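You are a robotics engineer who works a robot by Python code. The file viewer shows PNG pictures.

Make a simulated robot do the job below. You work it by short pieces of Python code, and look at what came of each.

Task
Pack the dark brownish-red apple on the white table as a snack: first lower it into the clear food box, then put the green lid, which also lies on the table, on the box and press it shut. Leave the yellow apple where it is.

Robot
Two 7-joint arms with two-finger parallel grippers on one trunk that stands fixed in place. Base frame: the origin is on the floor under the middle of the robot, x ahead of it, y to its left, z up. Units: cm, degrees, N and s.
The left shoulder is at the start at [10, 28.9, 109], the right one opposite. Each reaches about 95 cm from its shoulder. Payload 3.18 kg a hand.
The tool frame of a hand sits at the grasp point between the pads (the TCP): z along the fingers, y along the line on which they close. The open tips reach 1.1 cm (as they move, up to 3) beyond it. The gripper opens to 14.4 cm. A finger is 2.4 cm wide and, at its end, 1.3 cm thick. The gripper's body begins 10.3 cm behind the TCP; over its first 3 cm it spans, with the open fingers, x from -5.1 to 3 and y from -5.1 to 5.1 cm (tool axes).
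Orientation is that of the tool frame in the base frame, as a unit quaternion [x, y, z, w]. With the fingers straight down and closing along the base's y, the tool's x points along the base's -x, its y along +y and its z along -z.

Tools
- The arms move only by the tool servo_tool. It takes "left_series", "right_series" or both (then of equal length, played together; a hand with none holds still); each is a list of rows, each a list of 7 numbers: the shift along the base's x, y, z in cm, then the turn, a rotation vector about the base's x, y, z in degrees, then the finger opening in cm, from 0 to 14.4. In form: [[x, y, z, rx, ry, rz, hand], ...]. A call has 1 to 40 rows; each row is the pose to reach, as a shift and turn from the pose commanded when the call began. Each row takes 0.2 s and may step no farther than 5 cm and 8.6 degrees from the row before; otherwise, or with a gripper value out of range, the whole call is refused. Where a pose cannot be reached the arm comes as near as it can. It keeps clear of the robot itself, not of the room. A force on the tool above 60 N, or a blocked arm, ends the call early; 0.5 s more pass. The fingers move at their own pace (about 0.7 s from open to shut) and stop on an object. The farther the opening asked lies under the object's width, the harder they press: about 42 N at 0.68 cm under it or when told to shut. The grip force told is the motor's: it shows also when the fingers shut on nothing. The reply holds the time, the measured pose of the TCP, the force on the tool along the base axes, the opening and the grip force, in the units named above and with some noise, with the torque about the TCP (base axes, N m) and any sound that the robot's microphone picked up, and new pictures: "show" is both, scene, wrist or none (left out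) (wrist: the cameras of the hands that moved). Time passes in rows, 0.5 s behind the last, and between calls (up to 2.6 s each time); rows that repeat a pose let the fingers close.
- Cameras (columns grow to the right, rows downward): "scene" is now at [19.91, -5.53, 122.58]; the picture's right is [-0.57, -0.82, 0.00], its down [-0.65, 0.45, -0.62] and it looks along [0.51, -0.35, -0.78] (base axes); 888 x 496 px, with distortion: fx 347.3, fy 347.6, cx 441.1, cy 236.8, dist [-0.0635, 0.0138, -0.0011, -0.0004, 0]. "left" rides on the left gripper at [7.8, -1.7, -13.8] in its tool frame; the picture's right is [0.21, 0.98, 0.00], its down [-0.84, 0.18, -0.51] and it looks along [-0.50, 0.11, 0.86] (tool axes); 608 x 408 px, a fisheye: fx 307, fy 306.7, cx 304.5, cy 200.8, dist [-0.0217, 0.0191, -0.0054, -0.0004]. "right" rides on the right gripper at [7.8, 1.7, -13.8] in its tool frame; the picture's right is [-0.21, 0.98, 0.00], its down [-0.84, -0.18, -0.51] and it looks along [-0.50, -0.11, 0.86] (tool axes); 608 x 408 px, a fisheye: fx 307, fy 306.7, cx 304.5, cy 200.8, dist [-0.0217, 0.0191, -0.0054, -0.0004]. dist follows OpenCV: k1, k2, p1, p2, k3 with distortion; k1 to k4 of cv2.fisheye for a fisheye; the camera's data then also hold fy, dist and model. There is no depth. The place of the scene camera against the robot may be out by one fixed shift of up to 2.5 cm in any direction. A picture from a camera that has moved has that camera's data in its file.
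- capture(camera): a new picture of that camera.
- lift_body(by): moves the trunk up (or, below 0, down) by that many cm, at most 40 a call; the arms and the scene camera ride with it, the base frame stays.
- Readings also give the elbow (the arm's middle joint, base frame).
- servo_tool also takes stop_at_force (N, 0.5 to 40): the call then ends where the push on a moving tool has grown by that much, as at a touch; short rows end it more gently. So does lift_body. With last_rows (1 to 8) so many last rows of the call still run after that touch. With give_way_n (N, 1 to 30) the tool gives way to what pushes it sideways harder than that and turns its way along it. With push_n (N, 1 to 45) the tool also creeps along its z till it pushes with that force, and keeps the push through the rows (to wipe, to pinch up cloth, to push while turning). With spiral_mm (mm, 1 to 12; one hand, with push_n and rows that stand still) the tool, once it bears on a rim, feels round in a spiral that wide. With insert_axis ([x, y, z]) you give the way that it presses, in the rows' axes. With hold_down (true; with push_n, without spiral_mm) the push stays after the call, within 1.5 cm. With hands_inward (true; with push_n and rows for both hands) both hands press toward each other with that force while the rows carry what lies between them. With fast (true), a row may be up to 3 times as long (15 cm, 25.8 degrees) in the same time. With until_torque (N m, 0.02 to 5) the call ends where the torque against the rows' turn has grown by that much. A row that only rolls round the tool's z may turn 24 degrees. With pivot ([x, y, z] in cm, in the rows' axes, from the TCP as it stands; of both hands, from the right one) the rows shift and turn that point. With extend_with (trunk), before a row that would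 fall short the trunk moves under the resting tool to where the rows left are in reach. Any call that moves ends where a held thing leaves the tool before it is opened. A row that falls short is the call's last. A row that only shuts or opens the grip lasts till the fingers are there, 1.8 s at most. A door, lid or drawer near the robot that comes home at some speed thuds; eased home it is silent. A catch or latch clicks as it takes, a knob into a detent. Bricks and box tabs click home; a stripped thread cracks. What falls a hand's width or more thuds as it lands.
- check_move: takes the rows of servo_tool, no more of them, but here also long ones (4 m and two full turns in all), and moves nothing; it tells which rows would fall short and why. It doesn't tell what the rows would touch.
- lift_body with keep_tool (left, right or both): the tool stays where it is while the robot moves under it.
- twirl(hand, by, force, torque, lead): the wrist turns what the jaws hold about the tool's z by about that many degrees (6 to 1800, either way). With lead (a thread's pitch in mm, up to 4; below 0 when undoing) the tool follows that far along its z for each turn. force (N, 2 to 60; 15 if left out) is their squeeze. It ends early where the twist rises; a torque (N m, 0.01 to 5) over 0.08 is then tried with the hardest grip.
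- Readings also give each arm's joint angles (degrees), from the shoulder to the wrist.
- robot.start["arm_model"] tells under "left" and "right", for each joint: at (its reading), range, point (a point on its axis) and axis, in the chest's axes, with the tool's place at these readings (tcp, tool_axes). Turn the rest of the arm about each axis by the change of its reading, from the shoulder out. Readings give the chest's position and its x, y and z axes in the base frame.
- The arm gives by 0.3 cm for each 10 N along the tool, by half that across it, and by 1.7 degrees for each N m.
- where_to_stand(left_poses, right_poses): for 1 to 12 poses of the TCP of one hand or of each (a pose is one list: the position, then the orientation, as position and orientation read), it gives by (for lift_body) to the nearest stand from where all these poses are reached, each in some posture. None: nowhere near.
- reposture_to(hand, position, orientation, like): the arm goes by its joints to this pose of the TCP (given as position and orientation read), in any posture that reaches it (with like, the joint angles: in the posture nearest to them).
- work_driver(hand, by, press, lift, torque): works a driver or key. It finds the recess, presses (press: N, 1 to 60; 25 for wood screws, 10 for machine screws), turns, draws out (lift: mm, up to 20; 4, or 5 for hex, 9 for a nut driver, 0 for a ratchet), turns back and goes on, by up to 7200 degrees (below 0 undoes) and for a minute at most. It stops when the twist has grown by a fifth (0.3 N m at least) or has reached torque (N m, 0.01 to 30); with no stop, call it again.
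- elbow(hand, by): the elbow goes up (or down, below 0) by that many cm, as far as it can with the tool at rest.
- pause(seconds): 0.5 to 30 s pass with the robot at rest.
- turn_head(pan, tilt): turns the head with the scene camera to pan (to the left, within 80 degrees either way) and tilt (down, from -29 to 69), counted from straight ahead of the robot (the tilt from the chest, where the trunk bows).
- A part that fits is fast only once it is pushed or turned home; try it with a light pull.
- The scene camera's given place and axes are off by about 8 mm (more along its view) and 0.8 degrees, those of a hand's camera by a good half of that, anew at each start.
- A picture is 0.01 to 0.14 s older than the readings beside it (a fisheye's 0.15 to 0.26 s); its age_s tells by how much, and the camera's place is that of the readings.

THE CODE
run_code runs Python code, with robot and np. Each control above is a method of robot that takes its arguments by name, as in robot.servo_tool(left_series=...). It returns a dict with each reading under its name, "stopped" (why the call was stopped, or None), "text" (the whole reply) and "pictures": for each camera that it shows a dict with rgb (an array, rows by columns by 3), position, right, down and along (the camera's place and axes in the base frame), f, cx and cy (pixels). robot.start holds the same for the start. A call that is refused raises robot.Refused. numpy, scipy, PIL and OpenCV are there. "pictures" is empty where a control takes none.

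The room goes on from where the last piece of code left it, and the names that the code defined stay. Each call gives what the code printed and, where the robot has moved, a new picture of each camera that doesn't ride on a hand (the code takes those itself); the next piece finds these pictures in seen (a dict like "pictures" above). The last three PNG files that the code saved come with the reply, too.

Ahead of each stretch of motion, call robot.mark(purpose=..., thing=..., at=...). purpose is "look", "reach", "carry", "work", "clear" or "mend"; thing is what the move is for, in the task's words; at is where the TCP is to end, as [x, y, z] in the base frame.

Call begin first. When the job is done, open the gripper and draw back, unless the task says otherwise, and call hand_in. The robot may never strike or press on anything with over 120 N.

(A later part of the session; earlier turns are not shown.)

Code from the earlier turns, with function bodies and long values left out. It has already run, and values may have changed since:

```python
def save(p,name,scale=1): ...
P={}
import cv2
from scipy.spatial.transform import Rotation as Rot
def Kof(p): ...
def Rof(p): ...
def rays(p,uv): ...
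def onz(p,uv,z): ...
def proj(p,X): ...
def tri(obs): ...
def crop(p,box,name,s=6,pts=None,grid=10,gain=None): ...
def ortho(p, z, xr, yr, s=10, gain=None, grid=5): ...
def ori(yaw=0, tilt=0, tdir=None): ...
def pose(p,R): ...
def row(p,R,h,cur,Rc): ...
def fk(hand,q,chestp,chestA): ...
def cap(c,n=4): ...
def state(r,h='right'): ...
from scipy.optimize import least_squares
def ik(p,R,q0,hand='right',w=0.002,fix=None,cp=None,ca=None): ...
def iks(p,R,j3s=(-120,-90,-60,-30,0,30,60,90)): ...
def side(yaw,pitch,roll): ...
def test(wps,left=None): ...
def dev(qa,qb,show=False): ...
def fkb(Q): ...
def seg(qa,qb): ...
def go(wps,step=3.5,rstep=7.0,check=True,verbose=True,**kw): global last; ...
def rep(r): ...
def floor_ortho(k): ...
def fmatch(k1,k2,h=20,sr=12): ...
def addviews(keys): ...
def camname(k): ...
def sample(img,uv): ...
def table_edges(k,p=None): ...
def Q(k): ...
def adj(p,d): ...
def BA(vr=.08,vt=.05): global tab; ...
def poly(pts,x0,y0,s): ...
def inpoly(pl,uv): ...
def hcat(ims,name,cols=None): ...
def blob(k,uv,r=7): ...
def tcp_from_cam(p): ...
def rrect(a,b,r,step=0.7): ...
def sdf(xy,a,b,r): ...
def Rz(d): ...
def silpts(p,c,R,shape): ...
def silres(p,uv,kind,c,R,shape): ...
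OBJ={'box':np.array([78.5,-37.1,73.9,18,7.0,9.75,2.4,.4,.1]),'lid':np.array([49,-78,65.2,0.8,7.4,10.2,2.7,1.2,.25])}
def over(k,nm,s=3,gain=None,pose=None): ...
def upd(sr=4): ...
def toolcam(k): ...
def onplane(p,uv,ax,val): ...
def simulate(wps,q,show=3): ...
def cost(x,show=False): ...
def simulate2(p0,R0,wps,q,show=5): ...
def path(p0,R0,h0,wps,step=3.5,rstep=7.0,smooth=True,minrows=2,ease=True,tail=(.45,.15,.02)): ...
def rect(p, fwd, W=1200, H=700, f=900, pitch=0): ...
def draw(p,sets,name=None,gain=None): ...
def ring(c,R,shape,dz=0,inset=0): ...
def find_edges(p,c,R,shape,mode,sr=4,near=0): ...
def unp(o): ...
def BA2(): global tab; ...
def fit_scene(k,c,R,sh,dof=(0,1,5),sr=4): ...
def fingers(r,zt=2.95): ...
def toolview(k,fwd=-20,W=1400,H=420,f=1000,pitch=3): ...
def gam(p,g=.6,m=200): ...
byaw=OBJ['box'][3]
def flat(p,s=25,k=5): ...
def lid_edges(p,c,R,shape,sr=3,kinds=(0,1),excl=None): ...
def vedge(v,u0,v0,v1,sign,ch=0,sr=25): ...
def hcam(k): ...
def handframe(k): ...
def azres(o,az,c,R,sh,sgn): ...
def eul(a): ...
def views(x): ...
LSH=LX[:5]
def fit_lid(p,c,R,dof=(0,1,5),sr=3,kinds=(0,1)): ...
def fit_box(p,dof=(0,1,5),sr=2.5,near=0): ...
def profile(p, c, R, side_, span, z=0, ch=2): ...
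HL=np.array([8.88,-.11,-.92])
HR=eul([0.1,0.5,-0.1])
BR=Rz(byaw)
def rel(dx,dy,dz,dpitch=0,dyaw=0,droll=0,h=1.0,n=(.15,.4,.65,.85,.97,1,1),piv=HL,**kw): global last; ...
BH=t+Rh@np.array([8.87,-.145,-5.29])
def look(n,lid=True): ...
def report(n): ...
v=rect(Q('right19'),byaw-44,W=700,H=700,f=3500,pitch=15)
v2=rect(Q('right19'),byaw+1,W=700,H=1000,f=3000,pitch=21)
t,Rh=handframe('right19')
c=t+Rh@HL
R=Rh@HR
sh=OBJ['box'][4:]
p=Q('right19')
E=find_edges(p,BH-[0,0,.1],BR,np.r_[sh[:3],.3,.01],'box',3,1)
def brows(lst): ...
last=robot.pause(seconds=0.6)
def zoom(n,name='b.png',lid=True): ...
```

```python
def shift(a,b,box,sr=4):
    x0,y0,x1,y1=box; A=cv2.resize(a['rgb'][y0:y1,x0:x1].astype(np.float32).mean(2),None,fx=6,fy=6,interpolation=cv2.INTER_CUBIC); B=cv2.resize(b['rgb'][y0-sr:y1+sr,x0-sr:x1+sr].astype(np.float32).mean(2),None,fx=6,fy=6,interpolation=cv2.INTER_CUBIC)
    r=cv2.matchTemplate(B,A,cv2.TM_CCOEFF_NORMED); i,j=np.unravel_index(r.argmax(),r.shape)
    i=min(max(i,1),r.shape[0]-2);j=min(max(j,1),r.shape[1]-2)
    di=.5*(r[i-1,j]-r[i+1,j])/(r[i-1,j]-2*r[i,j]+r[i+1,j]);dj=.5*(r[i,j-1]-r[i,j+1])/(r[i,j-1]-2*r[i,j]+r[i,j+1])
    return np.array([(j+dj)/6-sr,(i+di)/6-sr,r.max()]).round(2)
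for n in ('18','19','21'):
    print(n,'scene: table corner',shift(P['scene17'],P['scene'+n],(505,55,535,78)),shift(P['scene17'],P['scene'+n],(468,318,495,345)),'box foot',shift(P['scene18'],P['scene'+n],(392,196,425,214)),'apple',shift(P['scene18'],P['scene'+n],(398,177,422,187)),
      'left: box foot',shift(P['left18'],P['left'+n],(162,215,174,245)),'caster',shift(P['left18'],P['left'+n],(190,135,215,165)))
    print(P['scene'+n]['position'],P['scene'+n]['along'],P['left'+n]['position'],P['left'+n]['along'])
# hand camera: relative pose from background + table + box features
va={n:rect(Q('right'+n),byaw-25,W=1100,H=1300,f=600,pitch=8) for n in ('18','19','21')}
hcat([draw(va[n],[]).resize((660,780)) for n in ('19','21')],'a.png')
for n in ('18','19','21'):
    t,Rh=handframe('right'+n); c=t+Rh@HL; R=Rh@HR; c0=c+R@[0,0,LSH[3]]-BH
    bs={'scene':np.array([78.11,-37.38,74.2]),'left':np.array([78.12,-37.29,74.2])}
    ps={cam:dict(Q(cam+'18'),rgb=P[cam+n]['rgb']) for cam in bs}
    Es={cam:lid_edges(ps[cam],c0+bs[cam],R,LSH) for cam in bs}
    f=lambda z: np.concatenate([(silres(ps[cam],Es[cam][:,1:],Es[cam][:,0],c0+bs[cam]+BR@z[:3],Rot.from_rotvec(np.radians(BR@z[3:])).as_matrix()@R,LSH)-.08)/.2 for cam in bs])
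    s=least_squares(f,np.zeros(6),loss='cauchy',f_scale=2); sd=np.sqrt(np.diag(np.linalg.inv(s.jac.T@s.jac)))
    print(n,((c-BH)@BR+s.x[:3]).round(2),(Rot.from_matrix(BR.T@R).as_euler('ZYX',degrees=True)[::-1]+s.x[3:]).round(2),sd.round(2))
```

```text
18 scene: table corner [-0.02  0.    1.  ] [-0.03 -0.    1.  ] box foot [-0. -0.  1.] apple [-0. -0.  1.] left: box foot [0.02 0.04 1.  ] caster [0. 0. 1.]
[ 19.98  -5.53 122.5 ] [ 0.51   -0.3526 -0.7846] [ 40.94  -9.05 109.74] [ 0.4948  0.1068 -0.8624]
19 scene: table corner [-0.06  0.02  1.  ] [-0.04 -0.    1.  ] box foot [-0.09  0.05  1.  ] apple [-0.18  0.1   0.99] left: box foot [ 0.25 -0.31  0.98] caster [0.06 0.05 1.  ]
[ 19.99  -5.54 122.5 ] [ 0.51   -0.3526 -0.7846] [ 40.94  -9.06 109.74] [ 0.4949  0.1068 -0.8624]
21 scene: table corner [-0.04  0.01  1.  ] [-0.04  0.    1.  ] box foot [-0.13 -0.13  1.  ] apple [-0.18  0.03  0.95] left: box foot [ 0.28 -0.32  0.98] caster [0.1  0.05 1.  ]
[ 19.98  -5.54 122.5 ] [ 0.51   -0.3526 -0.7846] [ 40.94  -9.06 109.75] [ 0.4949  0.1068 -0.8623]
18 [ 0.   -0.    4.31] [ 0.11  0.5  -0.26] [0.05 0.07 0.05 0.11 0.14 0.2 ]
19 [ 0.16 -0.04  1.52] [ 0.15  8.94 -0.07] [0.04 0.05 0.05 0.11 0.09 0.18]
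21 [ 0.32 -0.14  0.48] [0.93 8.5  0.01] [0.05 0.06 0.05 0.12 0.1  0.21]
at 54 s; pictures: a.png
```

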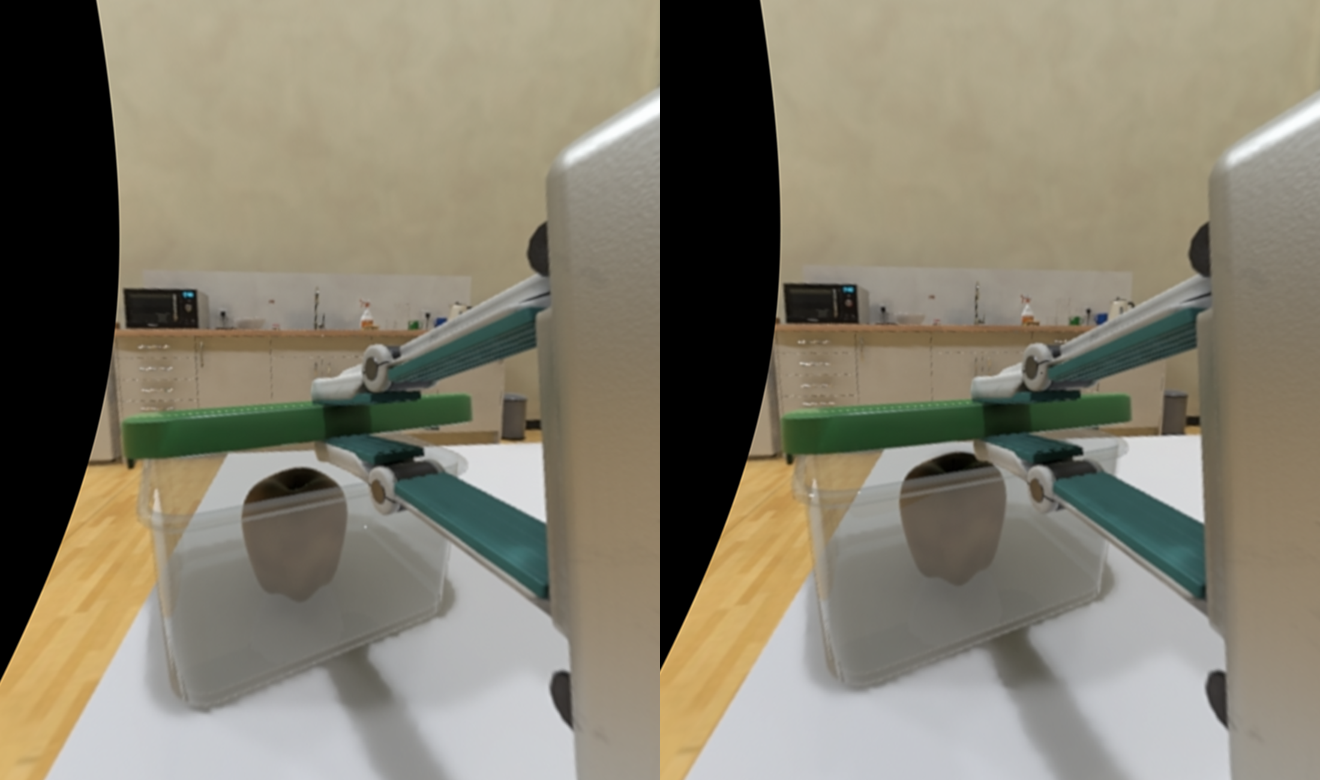

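```python
def stereo(n,c=None,R=None,sr=3,it=1):
    if c is None: t,Rh=handframe('right'+n); c=t+Rh@HL; R=Rh@HR
    bs={'scene':np.array([78.11,-37.38,74.2]),'left':np.array([78.12,-37.29,74.2])}
    ps={cam:dict(Q(cam+'18'),rgb=P[cam+n]['rgb']) for cam in bs}
    c0=c+R@[0,0,LSH[3]]-BH
    for _ in range(it):
        Es={cam:lid_edges(ps[cam],c0+bs[cam],R,LSH,sr) for cam in bs}
        f=lambda z: np.concatenate([(silres(ps[cam],Es[cam][:,1:],Es[cam][:,0],c0+bs[cam]+BR@z[:3],Rot.from_rotvec(np.radians(BR@z[3:])).as_matrix()@R,LSH)-.08)/.2 for cam in bs])
        s=least_squares(f,np.zeros(6),loss='cauchy',f_scale=2); c0=c0+BR@s.x[:3]; R=Rot.from_rotvec(np.radians(BR@s.x[3:])).as_matrix()@R
    c=c0-R@[0,0,LSH[3]]
    print('stereo',n,(c@BR).round(2),'roll,pitch,yaw',Rot.from_matrix(BR.T@R).as_euler('ZYX',degrees=True)[::-1].round(2),[len(E) for E in Es.values()],np.median(abs(s.fun)).round(2))
    return c+BH,R
last=robot.servo_tool(right_series=brows([(0,.07,0,1),(-.05,.12,0,1),(-.14,.12,0,1),(-.2,.12,0,1),(-.2,.12,0,1),(-.2,.12,0,1)])); rep(last)
look('22');report('22');zoom('22');_=stereo('22')
```

```text
{'stopped': None, 'clock': 55.3, 'position': [70.07, -40.01, 77.0], 'orientation': [0.442, 0.608, 0.538, 0.38], 'wrist_force': [0.2, 0.2, -0.2], 'mean force': [0.19, 0.5, 0.01], 'ft_torque': [0.04, 0.01, -0.03], 'opening': 1.63, 'finger_force': 33.4, 'joint angles': [50.5, 68.7, -70.5, 99.2, 96.5, 27.5, 50.1], 'elbow': [20.51, -61.48, 96.67], "right joints allow a turn about the tool's z of": [120.0, -220.0], 'chest position': [8.02, -0.09, 109.44]}
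["right joints allow a turn about the tool's z of: [120.0, -220.0]"]
lid in box frame [-0.19  0.07  0.74] [0.04 8.25 0.76]
rim left edge offs [0.048, 0.021, -0.012, 0.295]
scene lid-box [-0.09  0.12  0.74] dyaw 0.25 58 0.1
left lid-box [-0.2   0.25  0.74] dyaw -0.09 42 0.19
stereo 22 [ 0.12 -0.09  0.51] roll,pitch,yaw [ 0.83  8.54 -0.07] [58, 41] 0.82
at 55 s; pictures: scene, a.png, c.png, b.png
```

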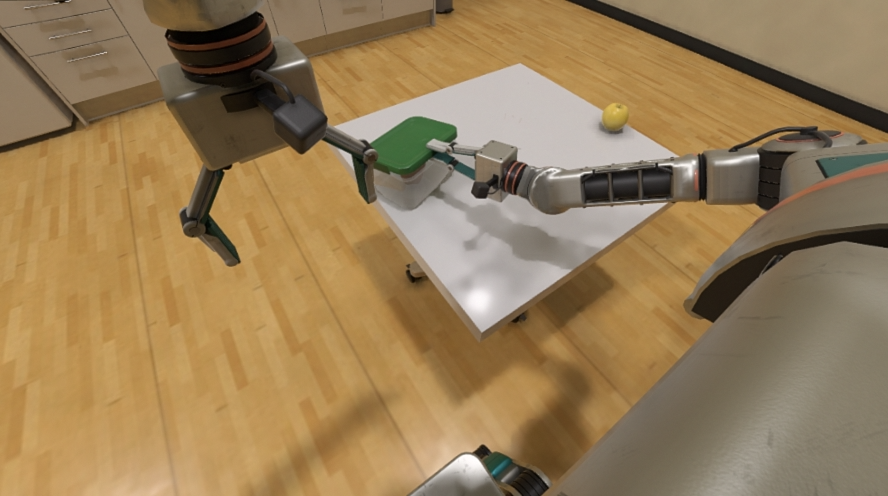

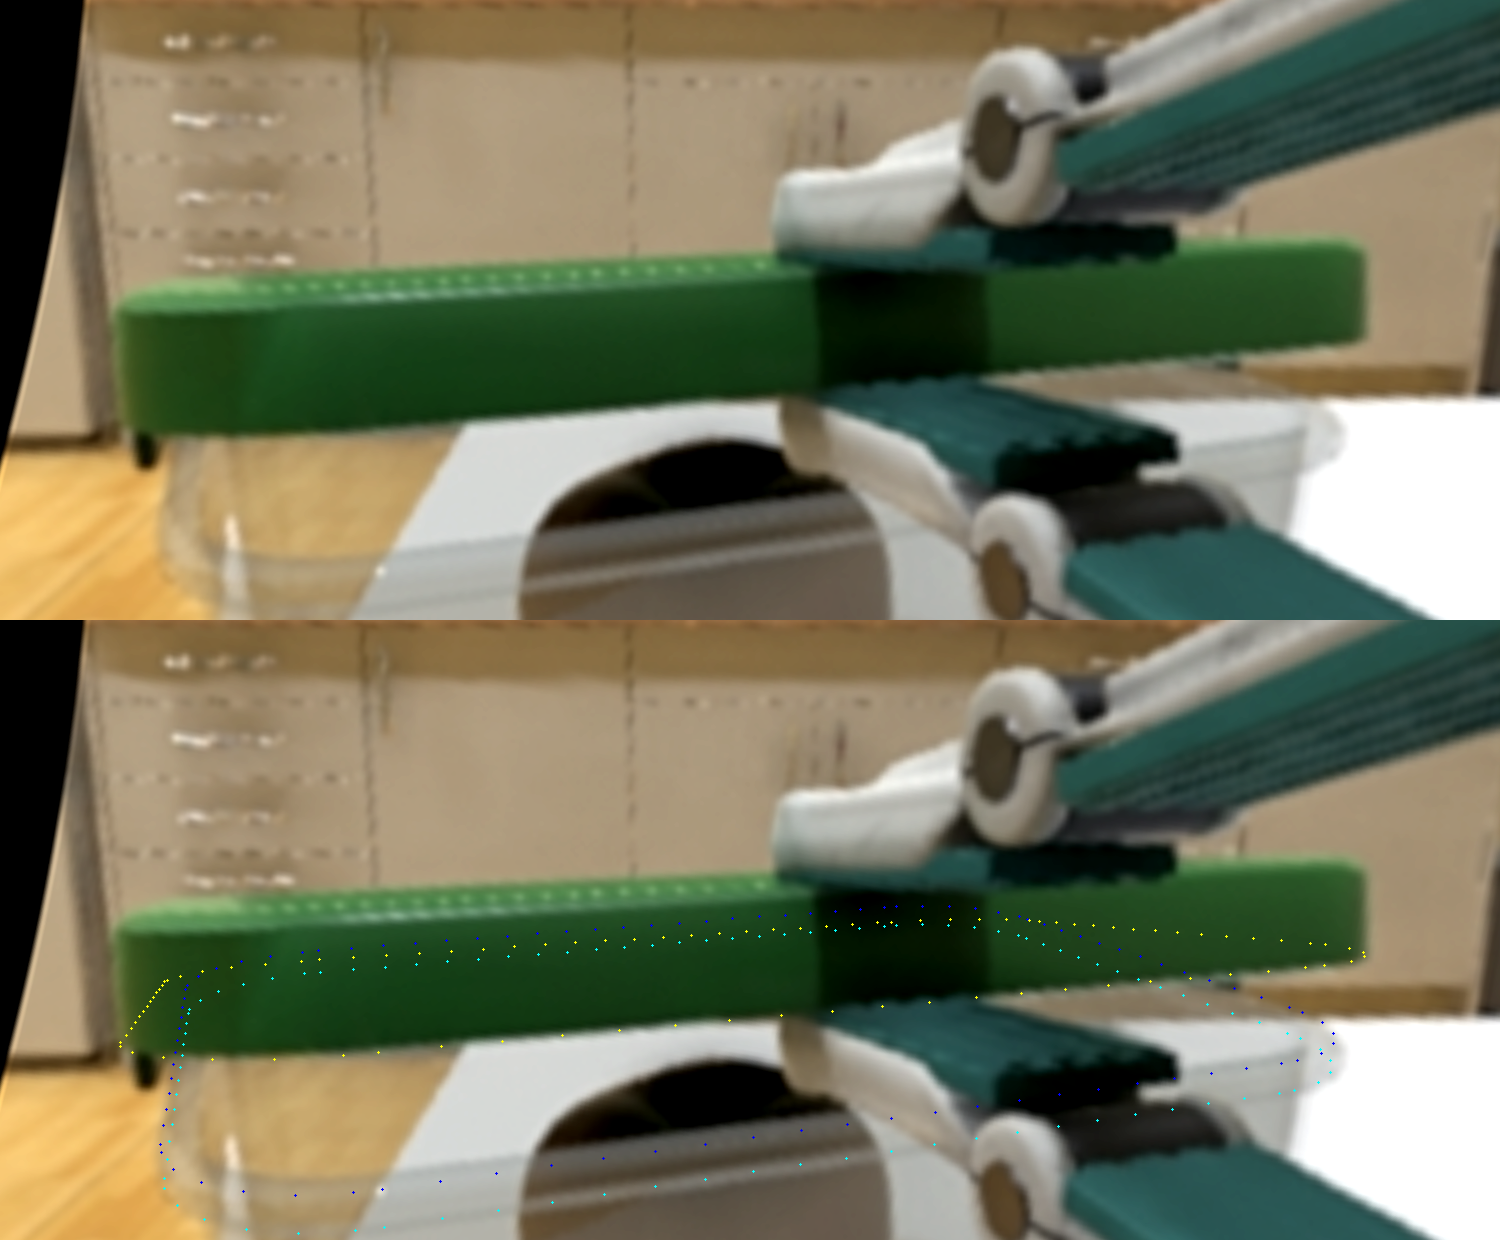

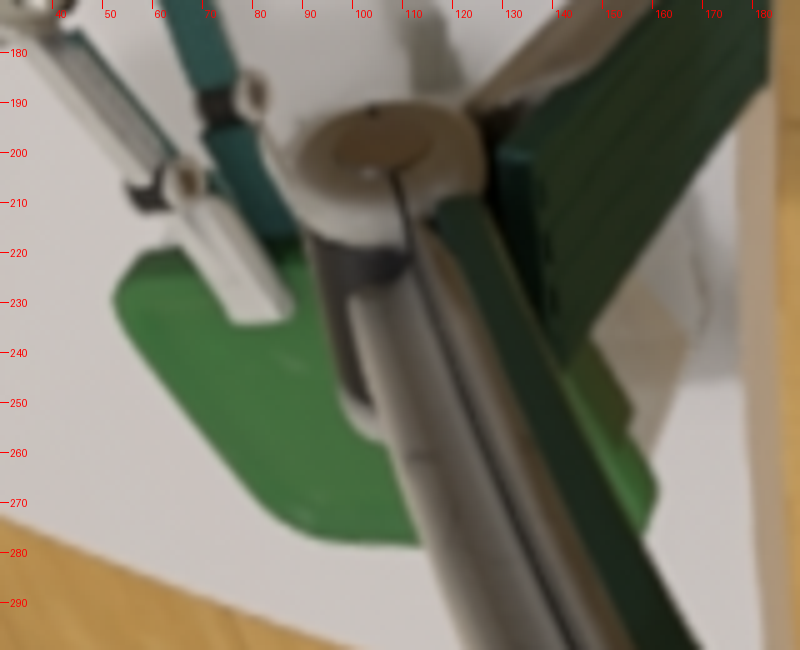

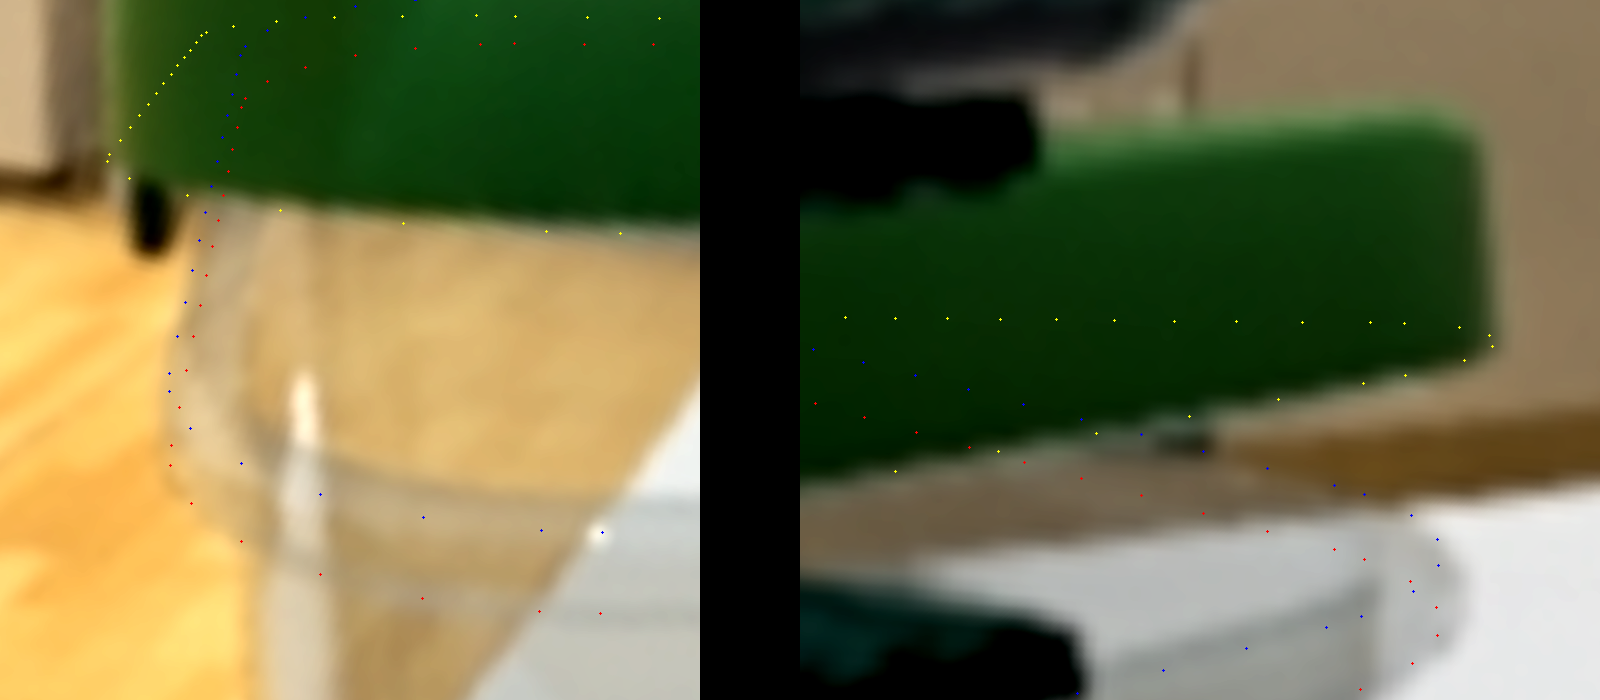

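```python
cur,Rc,hc=state(last)
robot.mark(purpose='clear',thing='green lid',at=(cur+BR@[-3.5,0,0]).round(1).tolist())
last=robot.servo_tool(right_series=brows([(0,0,0,2.15)]+[(-x,0,0,2.15) for x in (.15,.45,.8,1.15,1.5,1.9,2.5,3.1,3.45,3.5,3.5)])); rep(last)
look('23',lid=False)
c23,R23=stereo('23',BH+[0,0,0],BR,sr=5,it=4)
```

```text
{'stopped': None, 'clock': 58.3, 'position': [66.8, -41.04, 76.88], 'orientation': [0.442, 0.608, 0.538, 0.38], 'wrist_force': [0.5, -0.2, -0.4], 'ft_torque': [-0.01, 0.0, -0.03], 'opening': 2.09, 'finger_force': 0.1, 'joint angles': [47.2, 73.1, -70.7, 103.5, 93.3, 31.3, 51.4], 'elbow': [18.38, -62.76, 98.3], "right joints allow a turn about the tool's z of": [120.0, -220.0], 'chest position': [8.01, -0.09, 109.44]}
["right joints allow a turn about the tool's z of: [120.0, -220.0]"]
stereo 23 [-0.98  0.06 -0.47] roll,pitch,yaw [0.06 4.93 0.6 ] [57, 39] 0.6
at 58 s; pictures: scene, a.png, b.png, c.png
```

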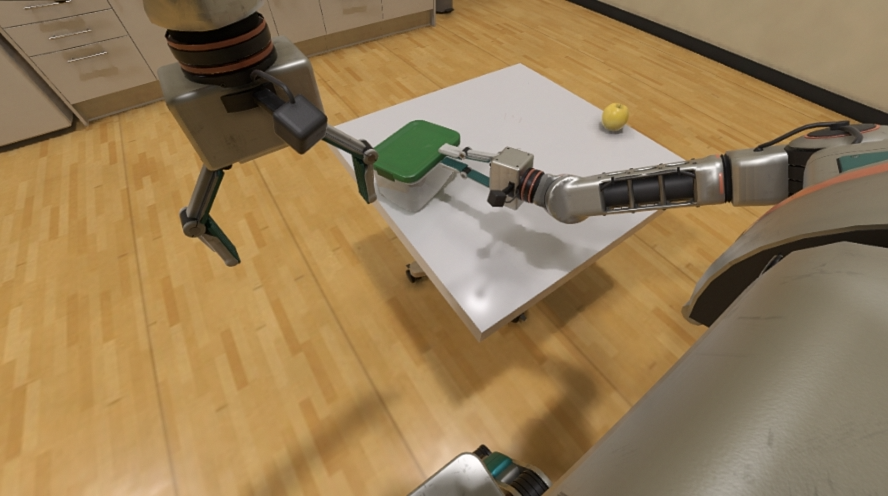

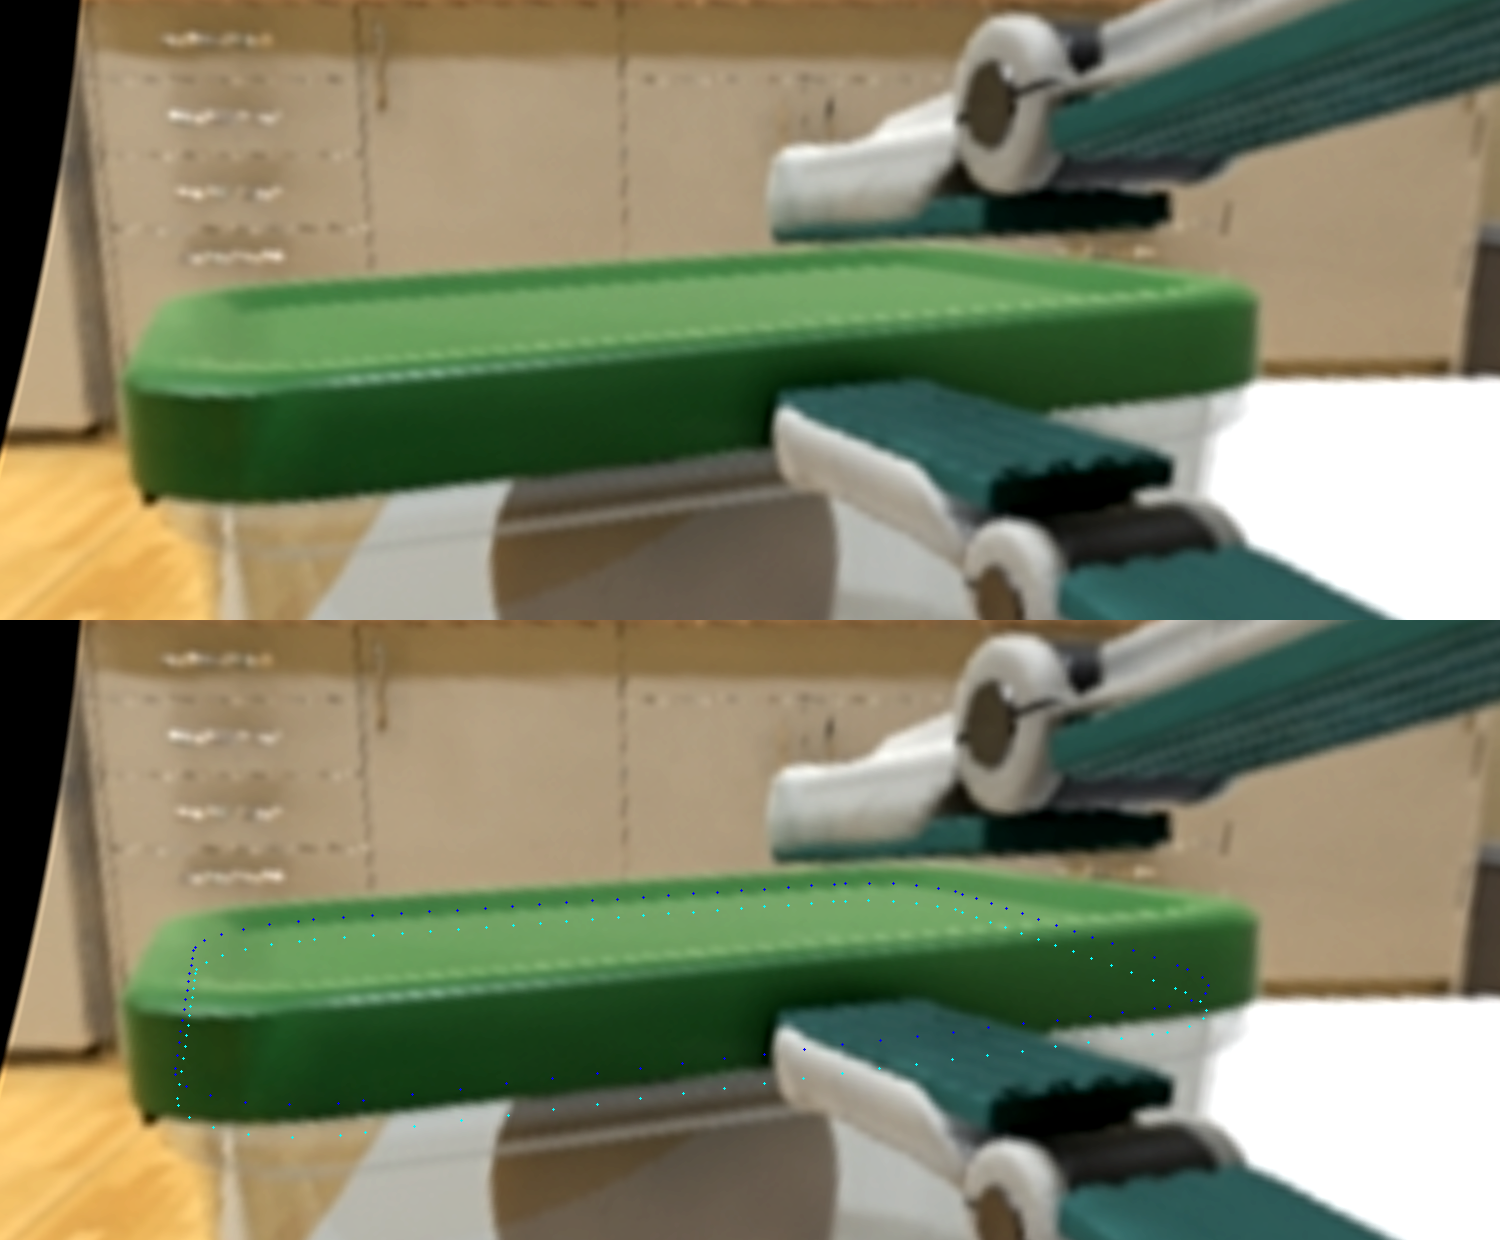

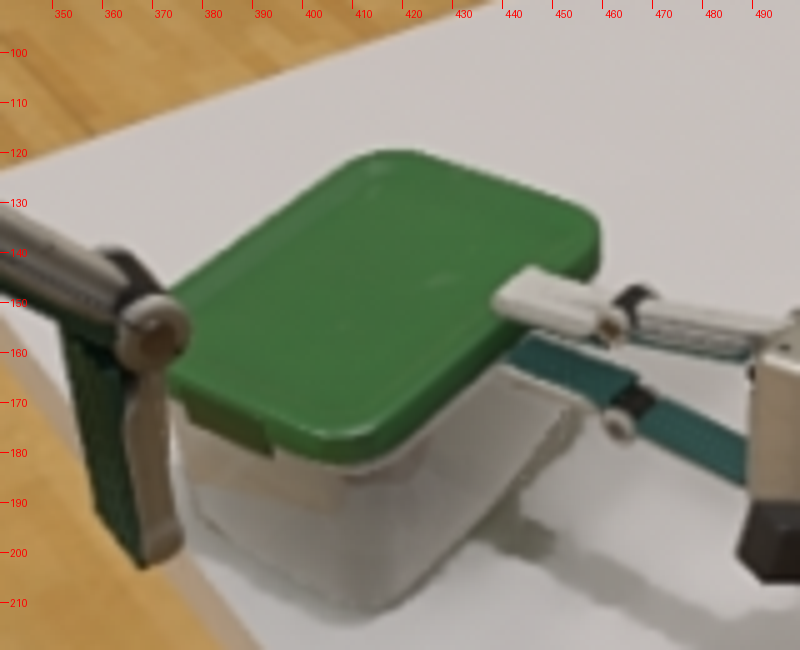

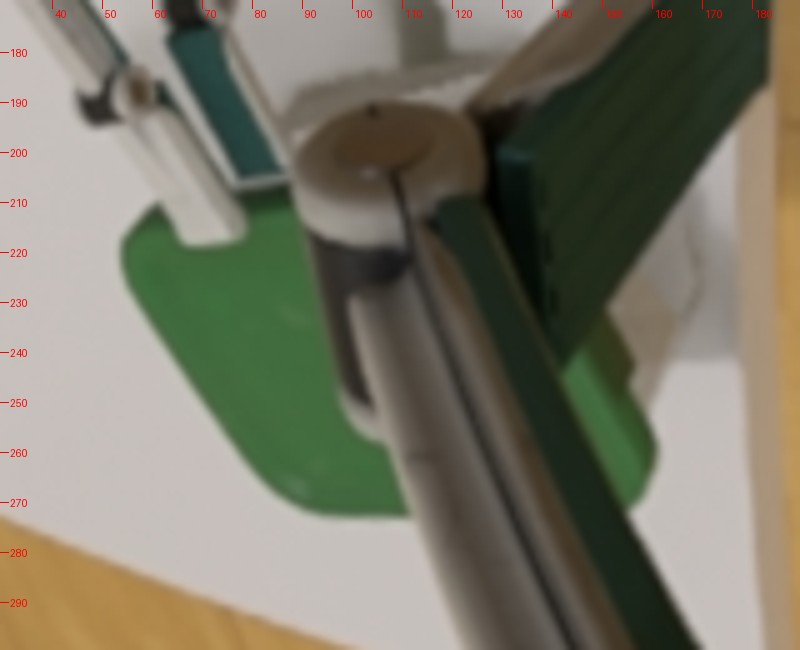

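```python
sh=OBJ['box'][4:]
B2=BH+BR@np.array([-1.15,.05,0]); BR2=Rz(byaw+.6)
v=rect(Q('right23'),byaw-38,W=800,H=700,f=3500,pitch=12); v2=rect(Q('right23'),byaw+1,W=700,H=700,f=3000,pitch=17)
hcat([draw(w,[('blue',ring(B2,BR2,sh)),('red',ring(B2,BR2,sh,-.5)),('yellow',ring(c23,R23,LSH))],gain=g) for w,g in ((v2,(30,190)),(v,(60,230)))],'a.png')
cur,Rc,hc=state(last)
for pitch in (20,25,30,40,50,60):
    Rp=side(byaw,pitch,1); tipl=np.array([0,-1.1,2.7]); pp=B2+[0,0,1.5]-Rp.apply(tipl)
    print(pitch,pp.round(1),test([(cur+[0,0,2.5],side(byaw,15,1)),(pp,Rp),(pp-[0,0,2],Rp)]))
    simulate([(pp,Rp)],last['right_joint angles'],100)
```

```text
20 [ 75.2 -38.4  77.7] every row is in reach
[ 68. -41.  77.] [ 51.  72. -71. 102. 102.  26.  47.] 0.0 [ 19. -62.  98.]
[ 75. -38.  78.] [ 80.  65. -95.  96. 145.  18.  18.] 0.0 [ 26. -61. 101.]
25 [ 75.4 -38.3  77.8] every row is in reach
[ 69. -40.  77.] [ 52.  72. -72. 103. 105.  25.  45.] 0.0 [ 19. -63.  98.]
[ 75. -38.  78.] [  93.   64. -108.   97.  161.   18.    9.] 0.0 [ 28. -60. 104.]
30 [ 75.6 -38.2  78. ] every row is in reach
[ 68. -41.  77.] [ 52.  72. -72. 103. 105.  25.  44.] 0.0 [ 19. -63.  99.]
[ 76. -38.  78.] [ 111.   59. -130.   97.  164.   17.   16.] 0.0 [ 31. -59. 109.]
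40 [ 76.  -38.1  78.3] right hand would fall short: row 2, 3 (row 2: joint 3, 5 at its end (1 is at the shoulder); short by 2.0 cm and 6.0 degrees; another posture of the arm reaches the last p
[ 68. -41.  77.] [ 51.  73. -72. 104. 104.  26.  45.] 0.0 [ 19. -63.  99.]
[ 76. -38.  78.] [ 123.   50. -147.   92.  164.    9.   33.] 1.9 [ 34. -56. 115.]
50 [ 76.4 -37.9  78.5] right hand would fall short: row 2, 3 (row 2: joint 3, 5 at its end (1 is at the shoulder); short by 4.7 cm and 17.0 degrees; another posture of the arm reaches the last 
[ 68. -41.  77.] [ 51.  73. -72. 104. 104.  26.  45.] 0.0 [ 19. -63.  99.]
[ 76. -38.  78.] [ 117.   53. -127.   89.   87.  -29.  125.] 0.0 [ 34. -56. 112.]
60 [ 76.9 -37.8  78.6] right hand would fall short: row 2, 3 (row 2: joint 3, 5 at its end (1 is at the shoulder); short by 6.2 cm and 27.0 degrees; another posture of the arm reaches the last 
[ 68. -41.  77.] [ 51.  73. -72. 104. 104.  26.  45.] 0.0 [ 19. -63.  99.]
[ 77. -38.  79.] [ 120.   46. -131.   81.  110.  -39.  114.] 0.0 [ 37. -53. 115.]
at 58 s; pictures: scene, a.png
```

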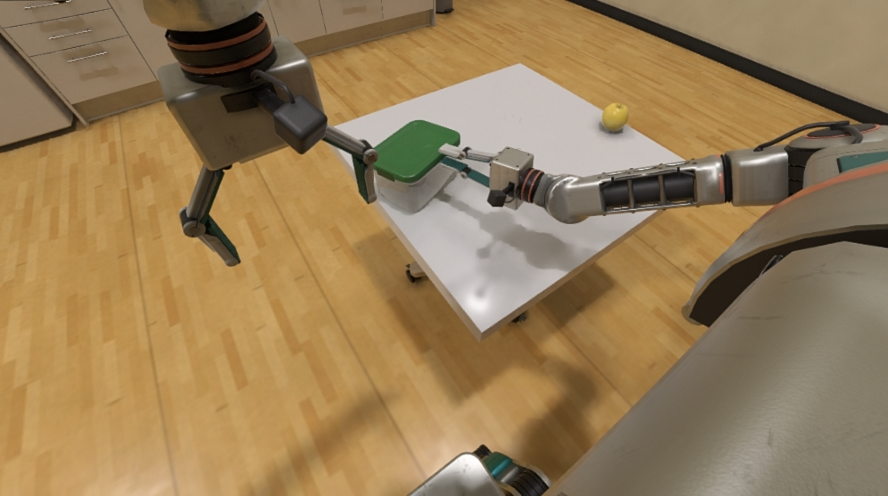

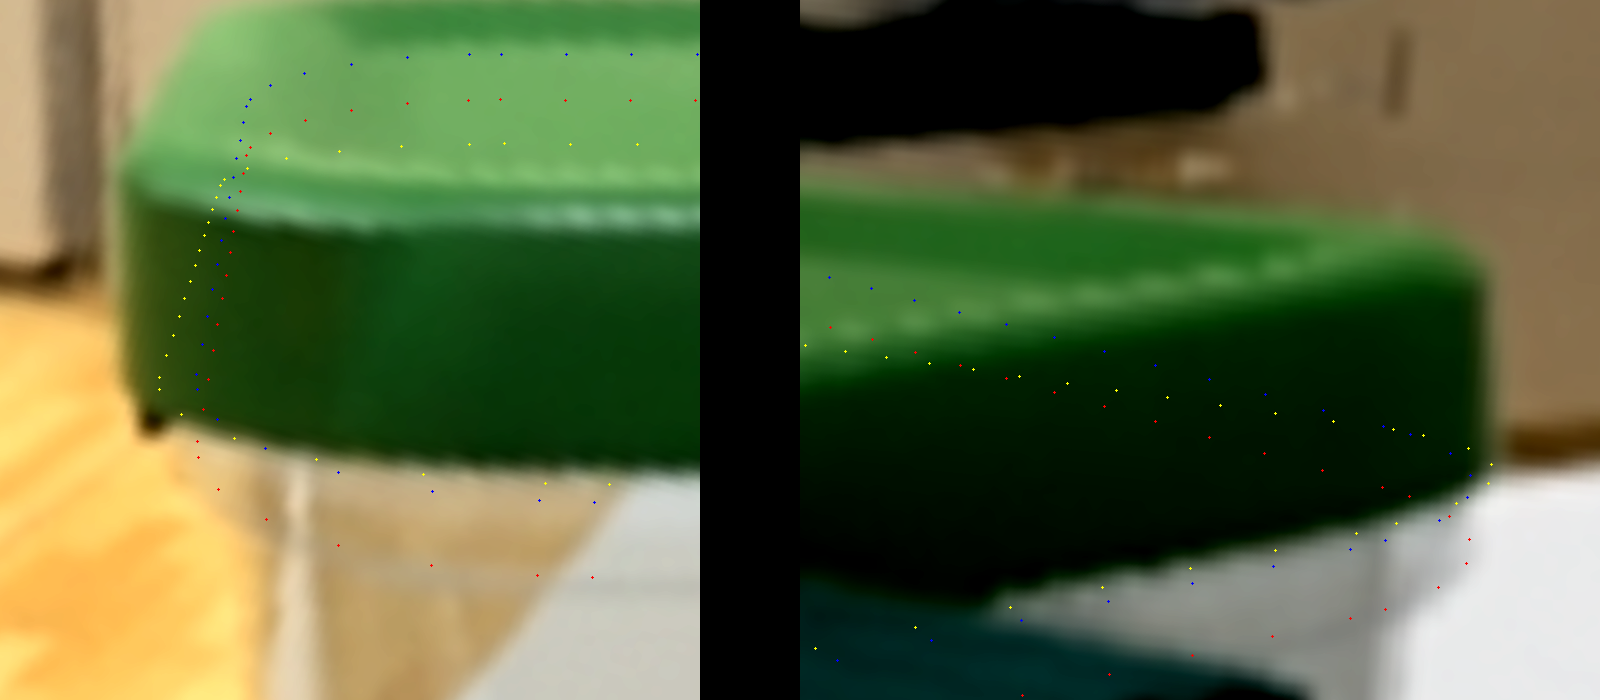

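```python
B2=BH+BR@np.array([-1.3,.2,0])
Rp=side(6,25,1); tipl=np.array([0,-1.1,2.7]); pp=B2+[0,0,1.6]-Rp.apply(tipl)
robot.mark(purpose='reach',thing='green lid',at=(pp-[0,0,.9]).round(1).tolist())
cur,Rc,hc=state(last)
simulate([(cur+[0,0,3.2],side(15,13,1)),(pp+[-1,0,1.5],Rp),(pp,Rp)],last['right_joint angles'],100)
go([(cur+[0,0,3.2],side(15,13,1),1.0),(pp+[-1,0,1.5],Rp,0),(pp,Rp,0)],step=2.0,rstep=5)
last=robot.servo_tool(right_series=[[0,0,-0.13*i,0,0,0,0] for i in range(1,15)],stop_at_force=2.5); rep(last)
def look2(n):
    global cL,RL
    for c in ('right','scene','left'): P[c+n]=cap(c,8)
    v=rect(Q('right'+n),byaw-35,W=1200,H=900,f=650,pitch=40); draw(v,[],'a.png')
    crop(P['scene'+n],(340,90,500,220),'b.png',5);crop(P['left'+n],(30,170,190,300),'c.png',5)
    cL,RL=stereo(n,cL,RL,sr=4,it=3)
cL,RL=c23,R23
look2('24')
```

```text
[ 67. -41.  79.] [ 52.  75. -73. 108. 111.  29.  38.] 0.0 [ 18. -63. 100.]
[ 75. -38.  78.] [  91.   62. -106.  103.  164.   41.   -2.] 0.0 [ 29. -59. 104.]
{'stopped': None, 'clock': 60.7, 'position': [74.98, -37.77, 77.94], 'orientation': [0.563, 0.628, 0.399, 0.36], 'wrist_force': [-0.9, 0.0, 0.5], 'ft_torque': [-0.02, 0.0, -0.01], 'opening': 0.0, 'finger_force': 33.2, 'joint angles': [93.9, 61.5, -109.8, 103.5, 163.2, 41.4, 0.6], 'elbow': [29.31, -59.51, 104.38], "right joints allow a turn about the tool's z of": [170.0, -200.0], 'chest position': [8.05, -0.1, 109.39]}
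["right joints allow a turn about the tool's z of: [170.0, -200.0]"]
{'stopped': "stopped in row 10 (right hand): the force on the tool changed by as much as was asked; the commanded pose now lies on the row's line, as far along as the tool got", 'clock': 63.1, 'position': [74.99, -37.83, 77.26], 'orientation': [0.563, 0.629, 0.398, 0.36], 'wrist_force': [0.5, 0.1, 1.3], 'ft_torque': [0.0, -0.03, -0.04], 'opening': 0.0, 'finger_force': 33.0, 'joint angles': [92.5, 61.1, -109.3, 102.6, 161.8, 41.2, 1.5], 'elbow': [29.61, -59.33, 103.72], "right joints allow a turn about the tool's z of": [170.0, -200.0], 'chest position': [8.05, -0.08, 109.38]}
["right joints allow a turn about the tool's z of: [170.0, -200.0]", "stopped in row 10 (right hand): the force on the tool changed by as much as was asked; the commanded pose now lies on the row's line, as far along as the tool got"]
stereo 24 [-1.22  0.29 -0.2 ] roll,pitch,yaw [0.28 4.85 0.49] [34, 25] 0.36
at 63 s; pictures: scene, a.png, b.png, c.png
```

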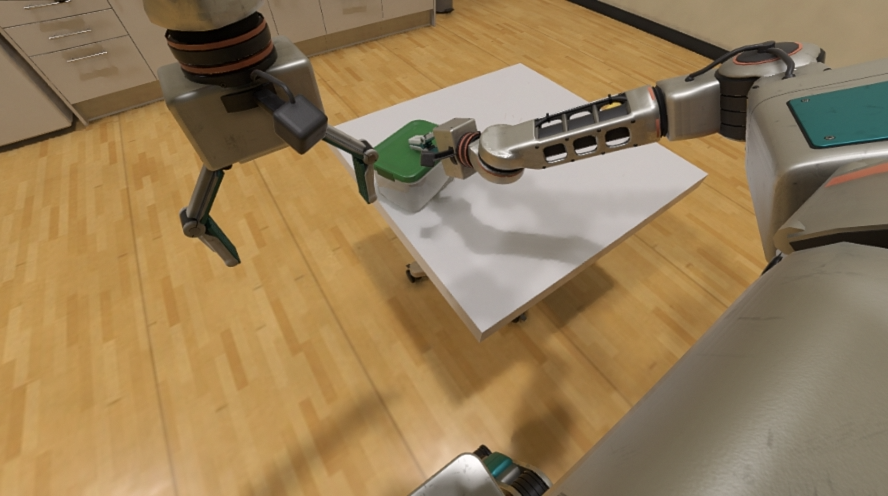

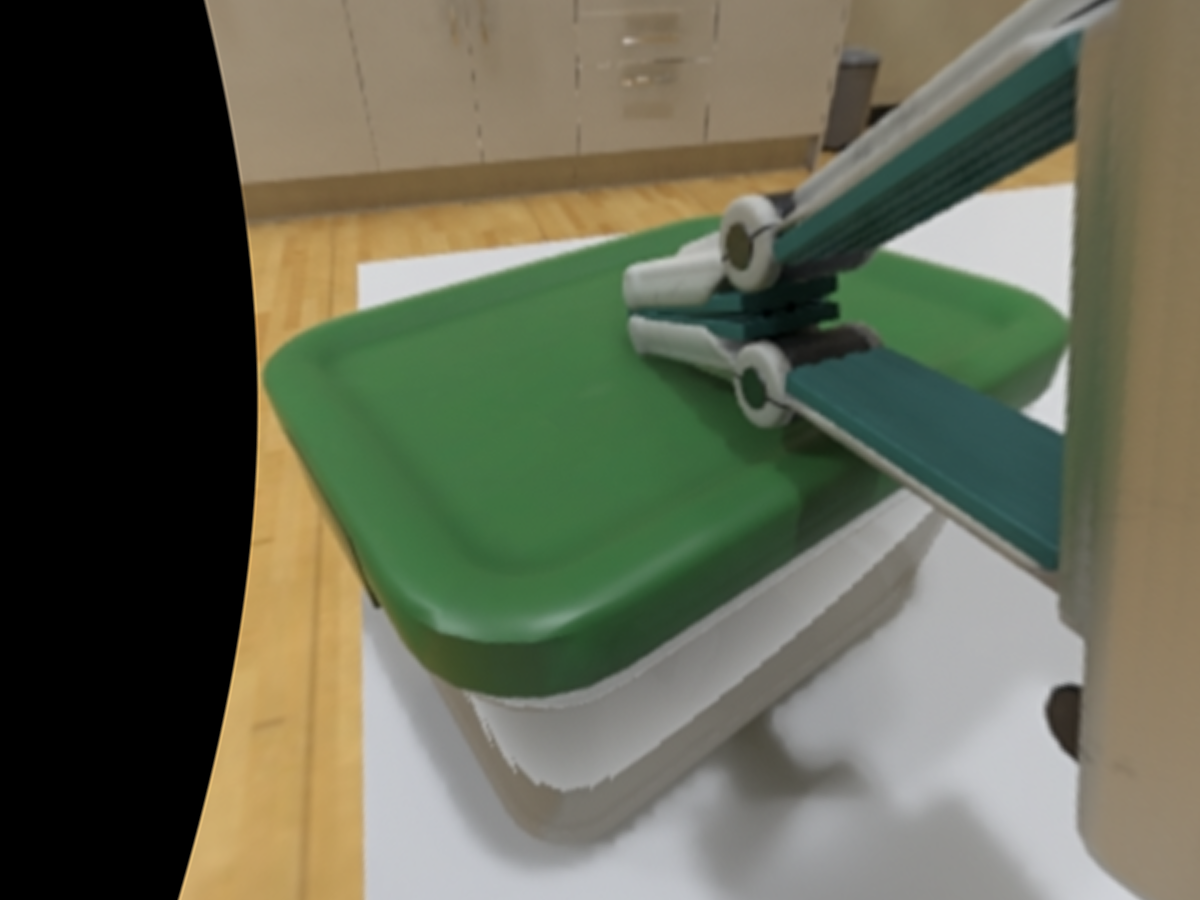

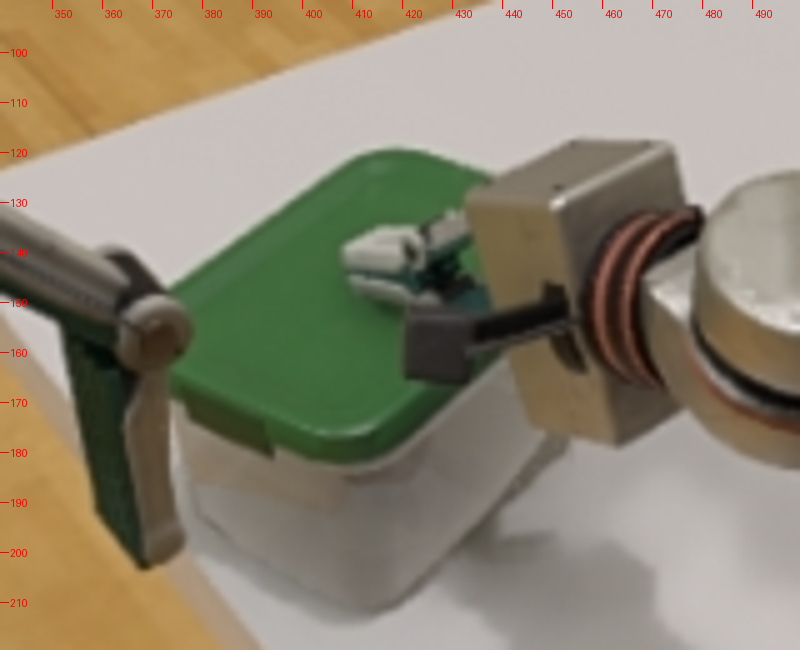

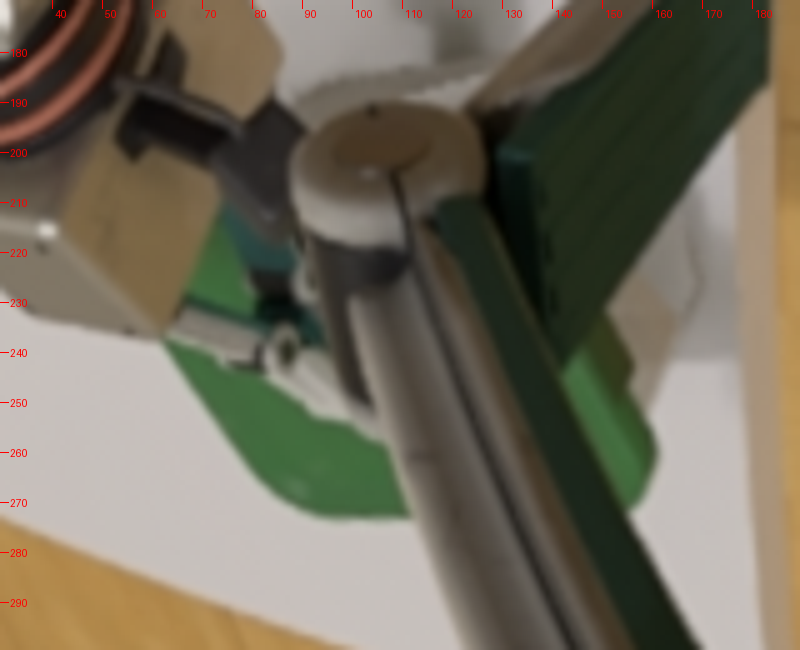

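```python
cur,Rc,hc=state(last)
robot.mark(purpose='work',thing='green lid',at=(cur+BR@[-.45,0,-.7]).round(1).tolist())
last=robot.servo_tool(right_series=brows([(-.05,0,-.06,0),(-.18,0,-.1,0),(-.32,0,-.13,0),(-.43,0,-.16,0),(-.45,0,-.18,0),(-.45,0,-.18,0),(-.45,0,-.18,0)])); rep(last)
look2('25')
print('box foot',shift(P['scene24'],P['scene25'],(392,198,425,217)),'lid near corner',shift(P['scene24'],P['scene25'],(392,170,420,186)),'far corner',shift(P['scene24'],P['scene25'],(402,113,430,127)))
```

```text
{'stopped': None, 'clock': 64.6, 'position': [74.64, -38.1, 77.01], 'orientation': [0.564, 0.627, 0.399, 0.36], 'wrist_force': [0.1, 0.2, -0.2], 'mean force': [0.31, 0.31, 0.02], 'ft_torque': [-0.01, -0.01, 0.04], 'opening': 0.0, 'finger_force': 32.2, 'joint angles': [92.1, 61.6, -109.2, 103.1, 161.3, 41.3, 1.8], 'elbow': [29.38, -59.36, 103.47], "right joints allow a turn about the tool's z of": [170.0, -200.0], 'chest position': [8.06, -0.09, 109.38]}
["right joints allow a turn about the tool's z of: [170.0, -200.0]"]
stereo 25 [-1.44  0.32 -0.67] roll,pitch,yaw [ 0.55 -0.21  0.23] [36, 26] 0.81
box foot [0.68 0.54 0.99] lid near corner [1.81 3.96 0.92] far corner [0.16 0.23 1.  ]
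at 65 s; pictures: scene, a.png, b.png, c.png
```

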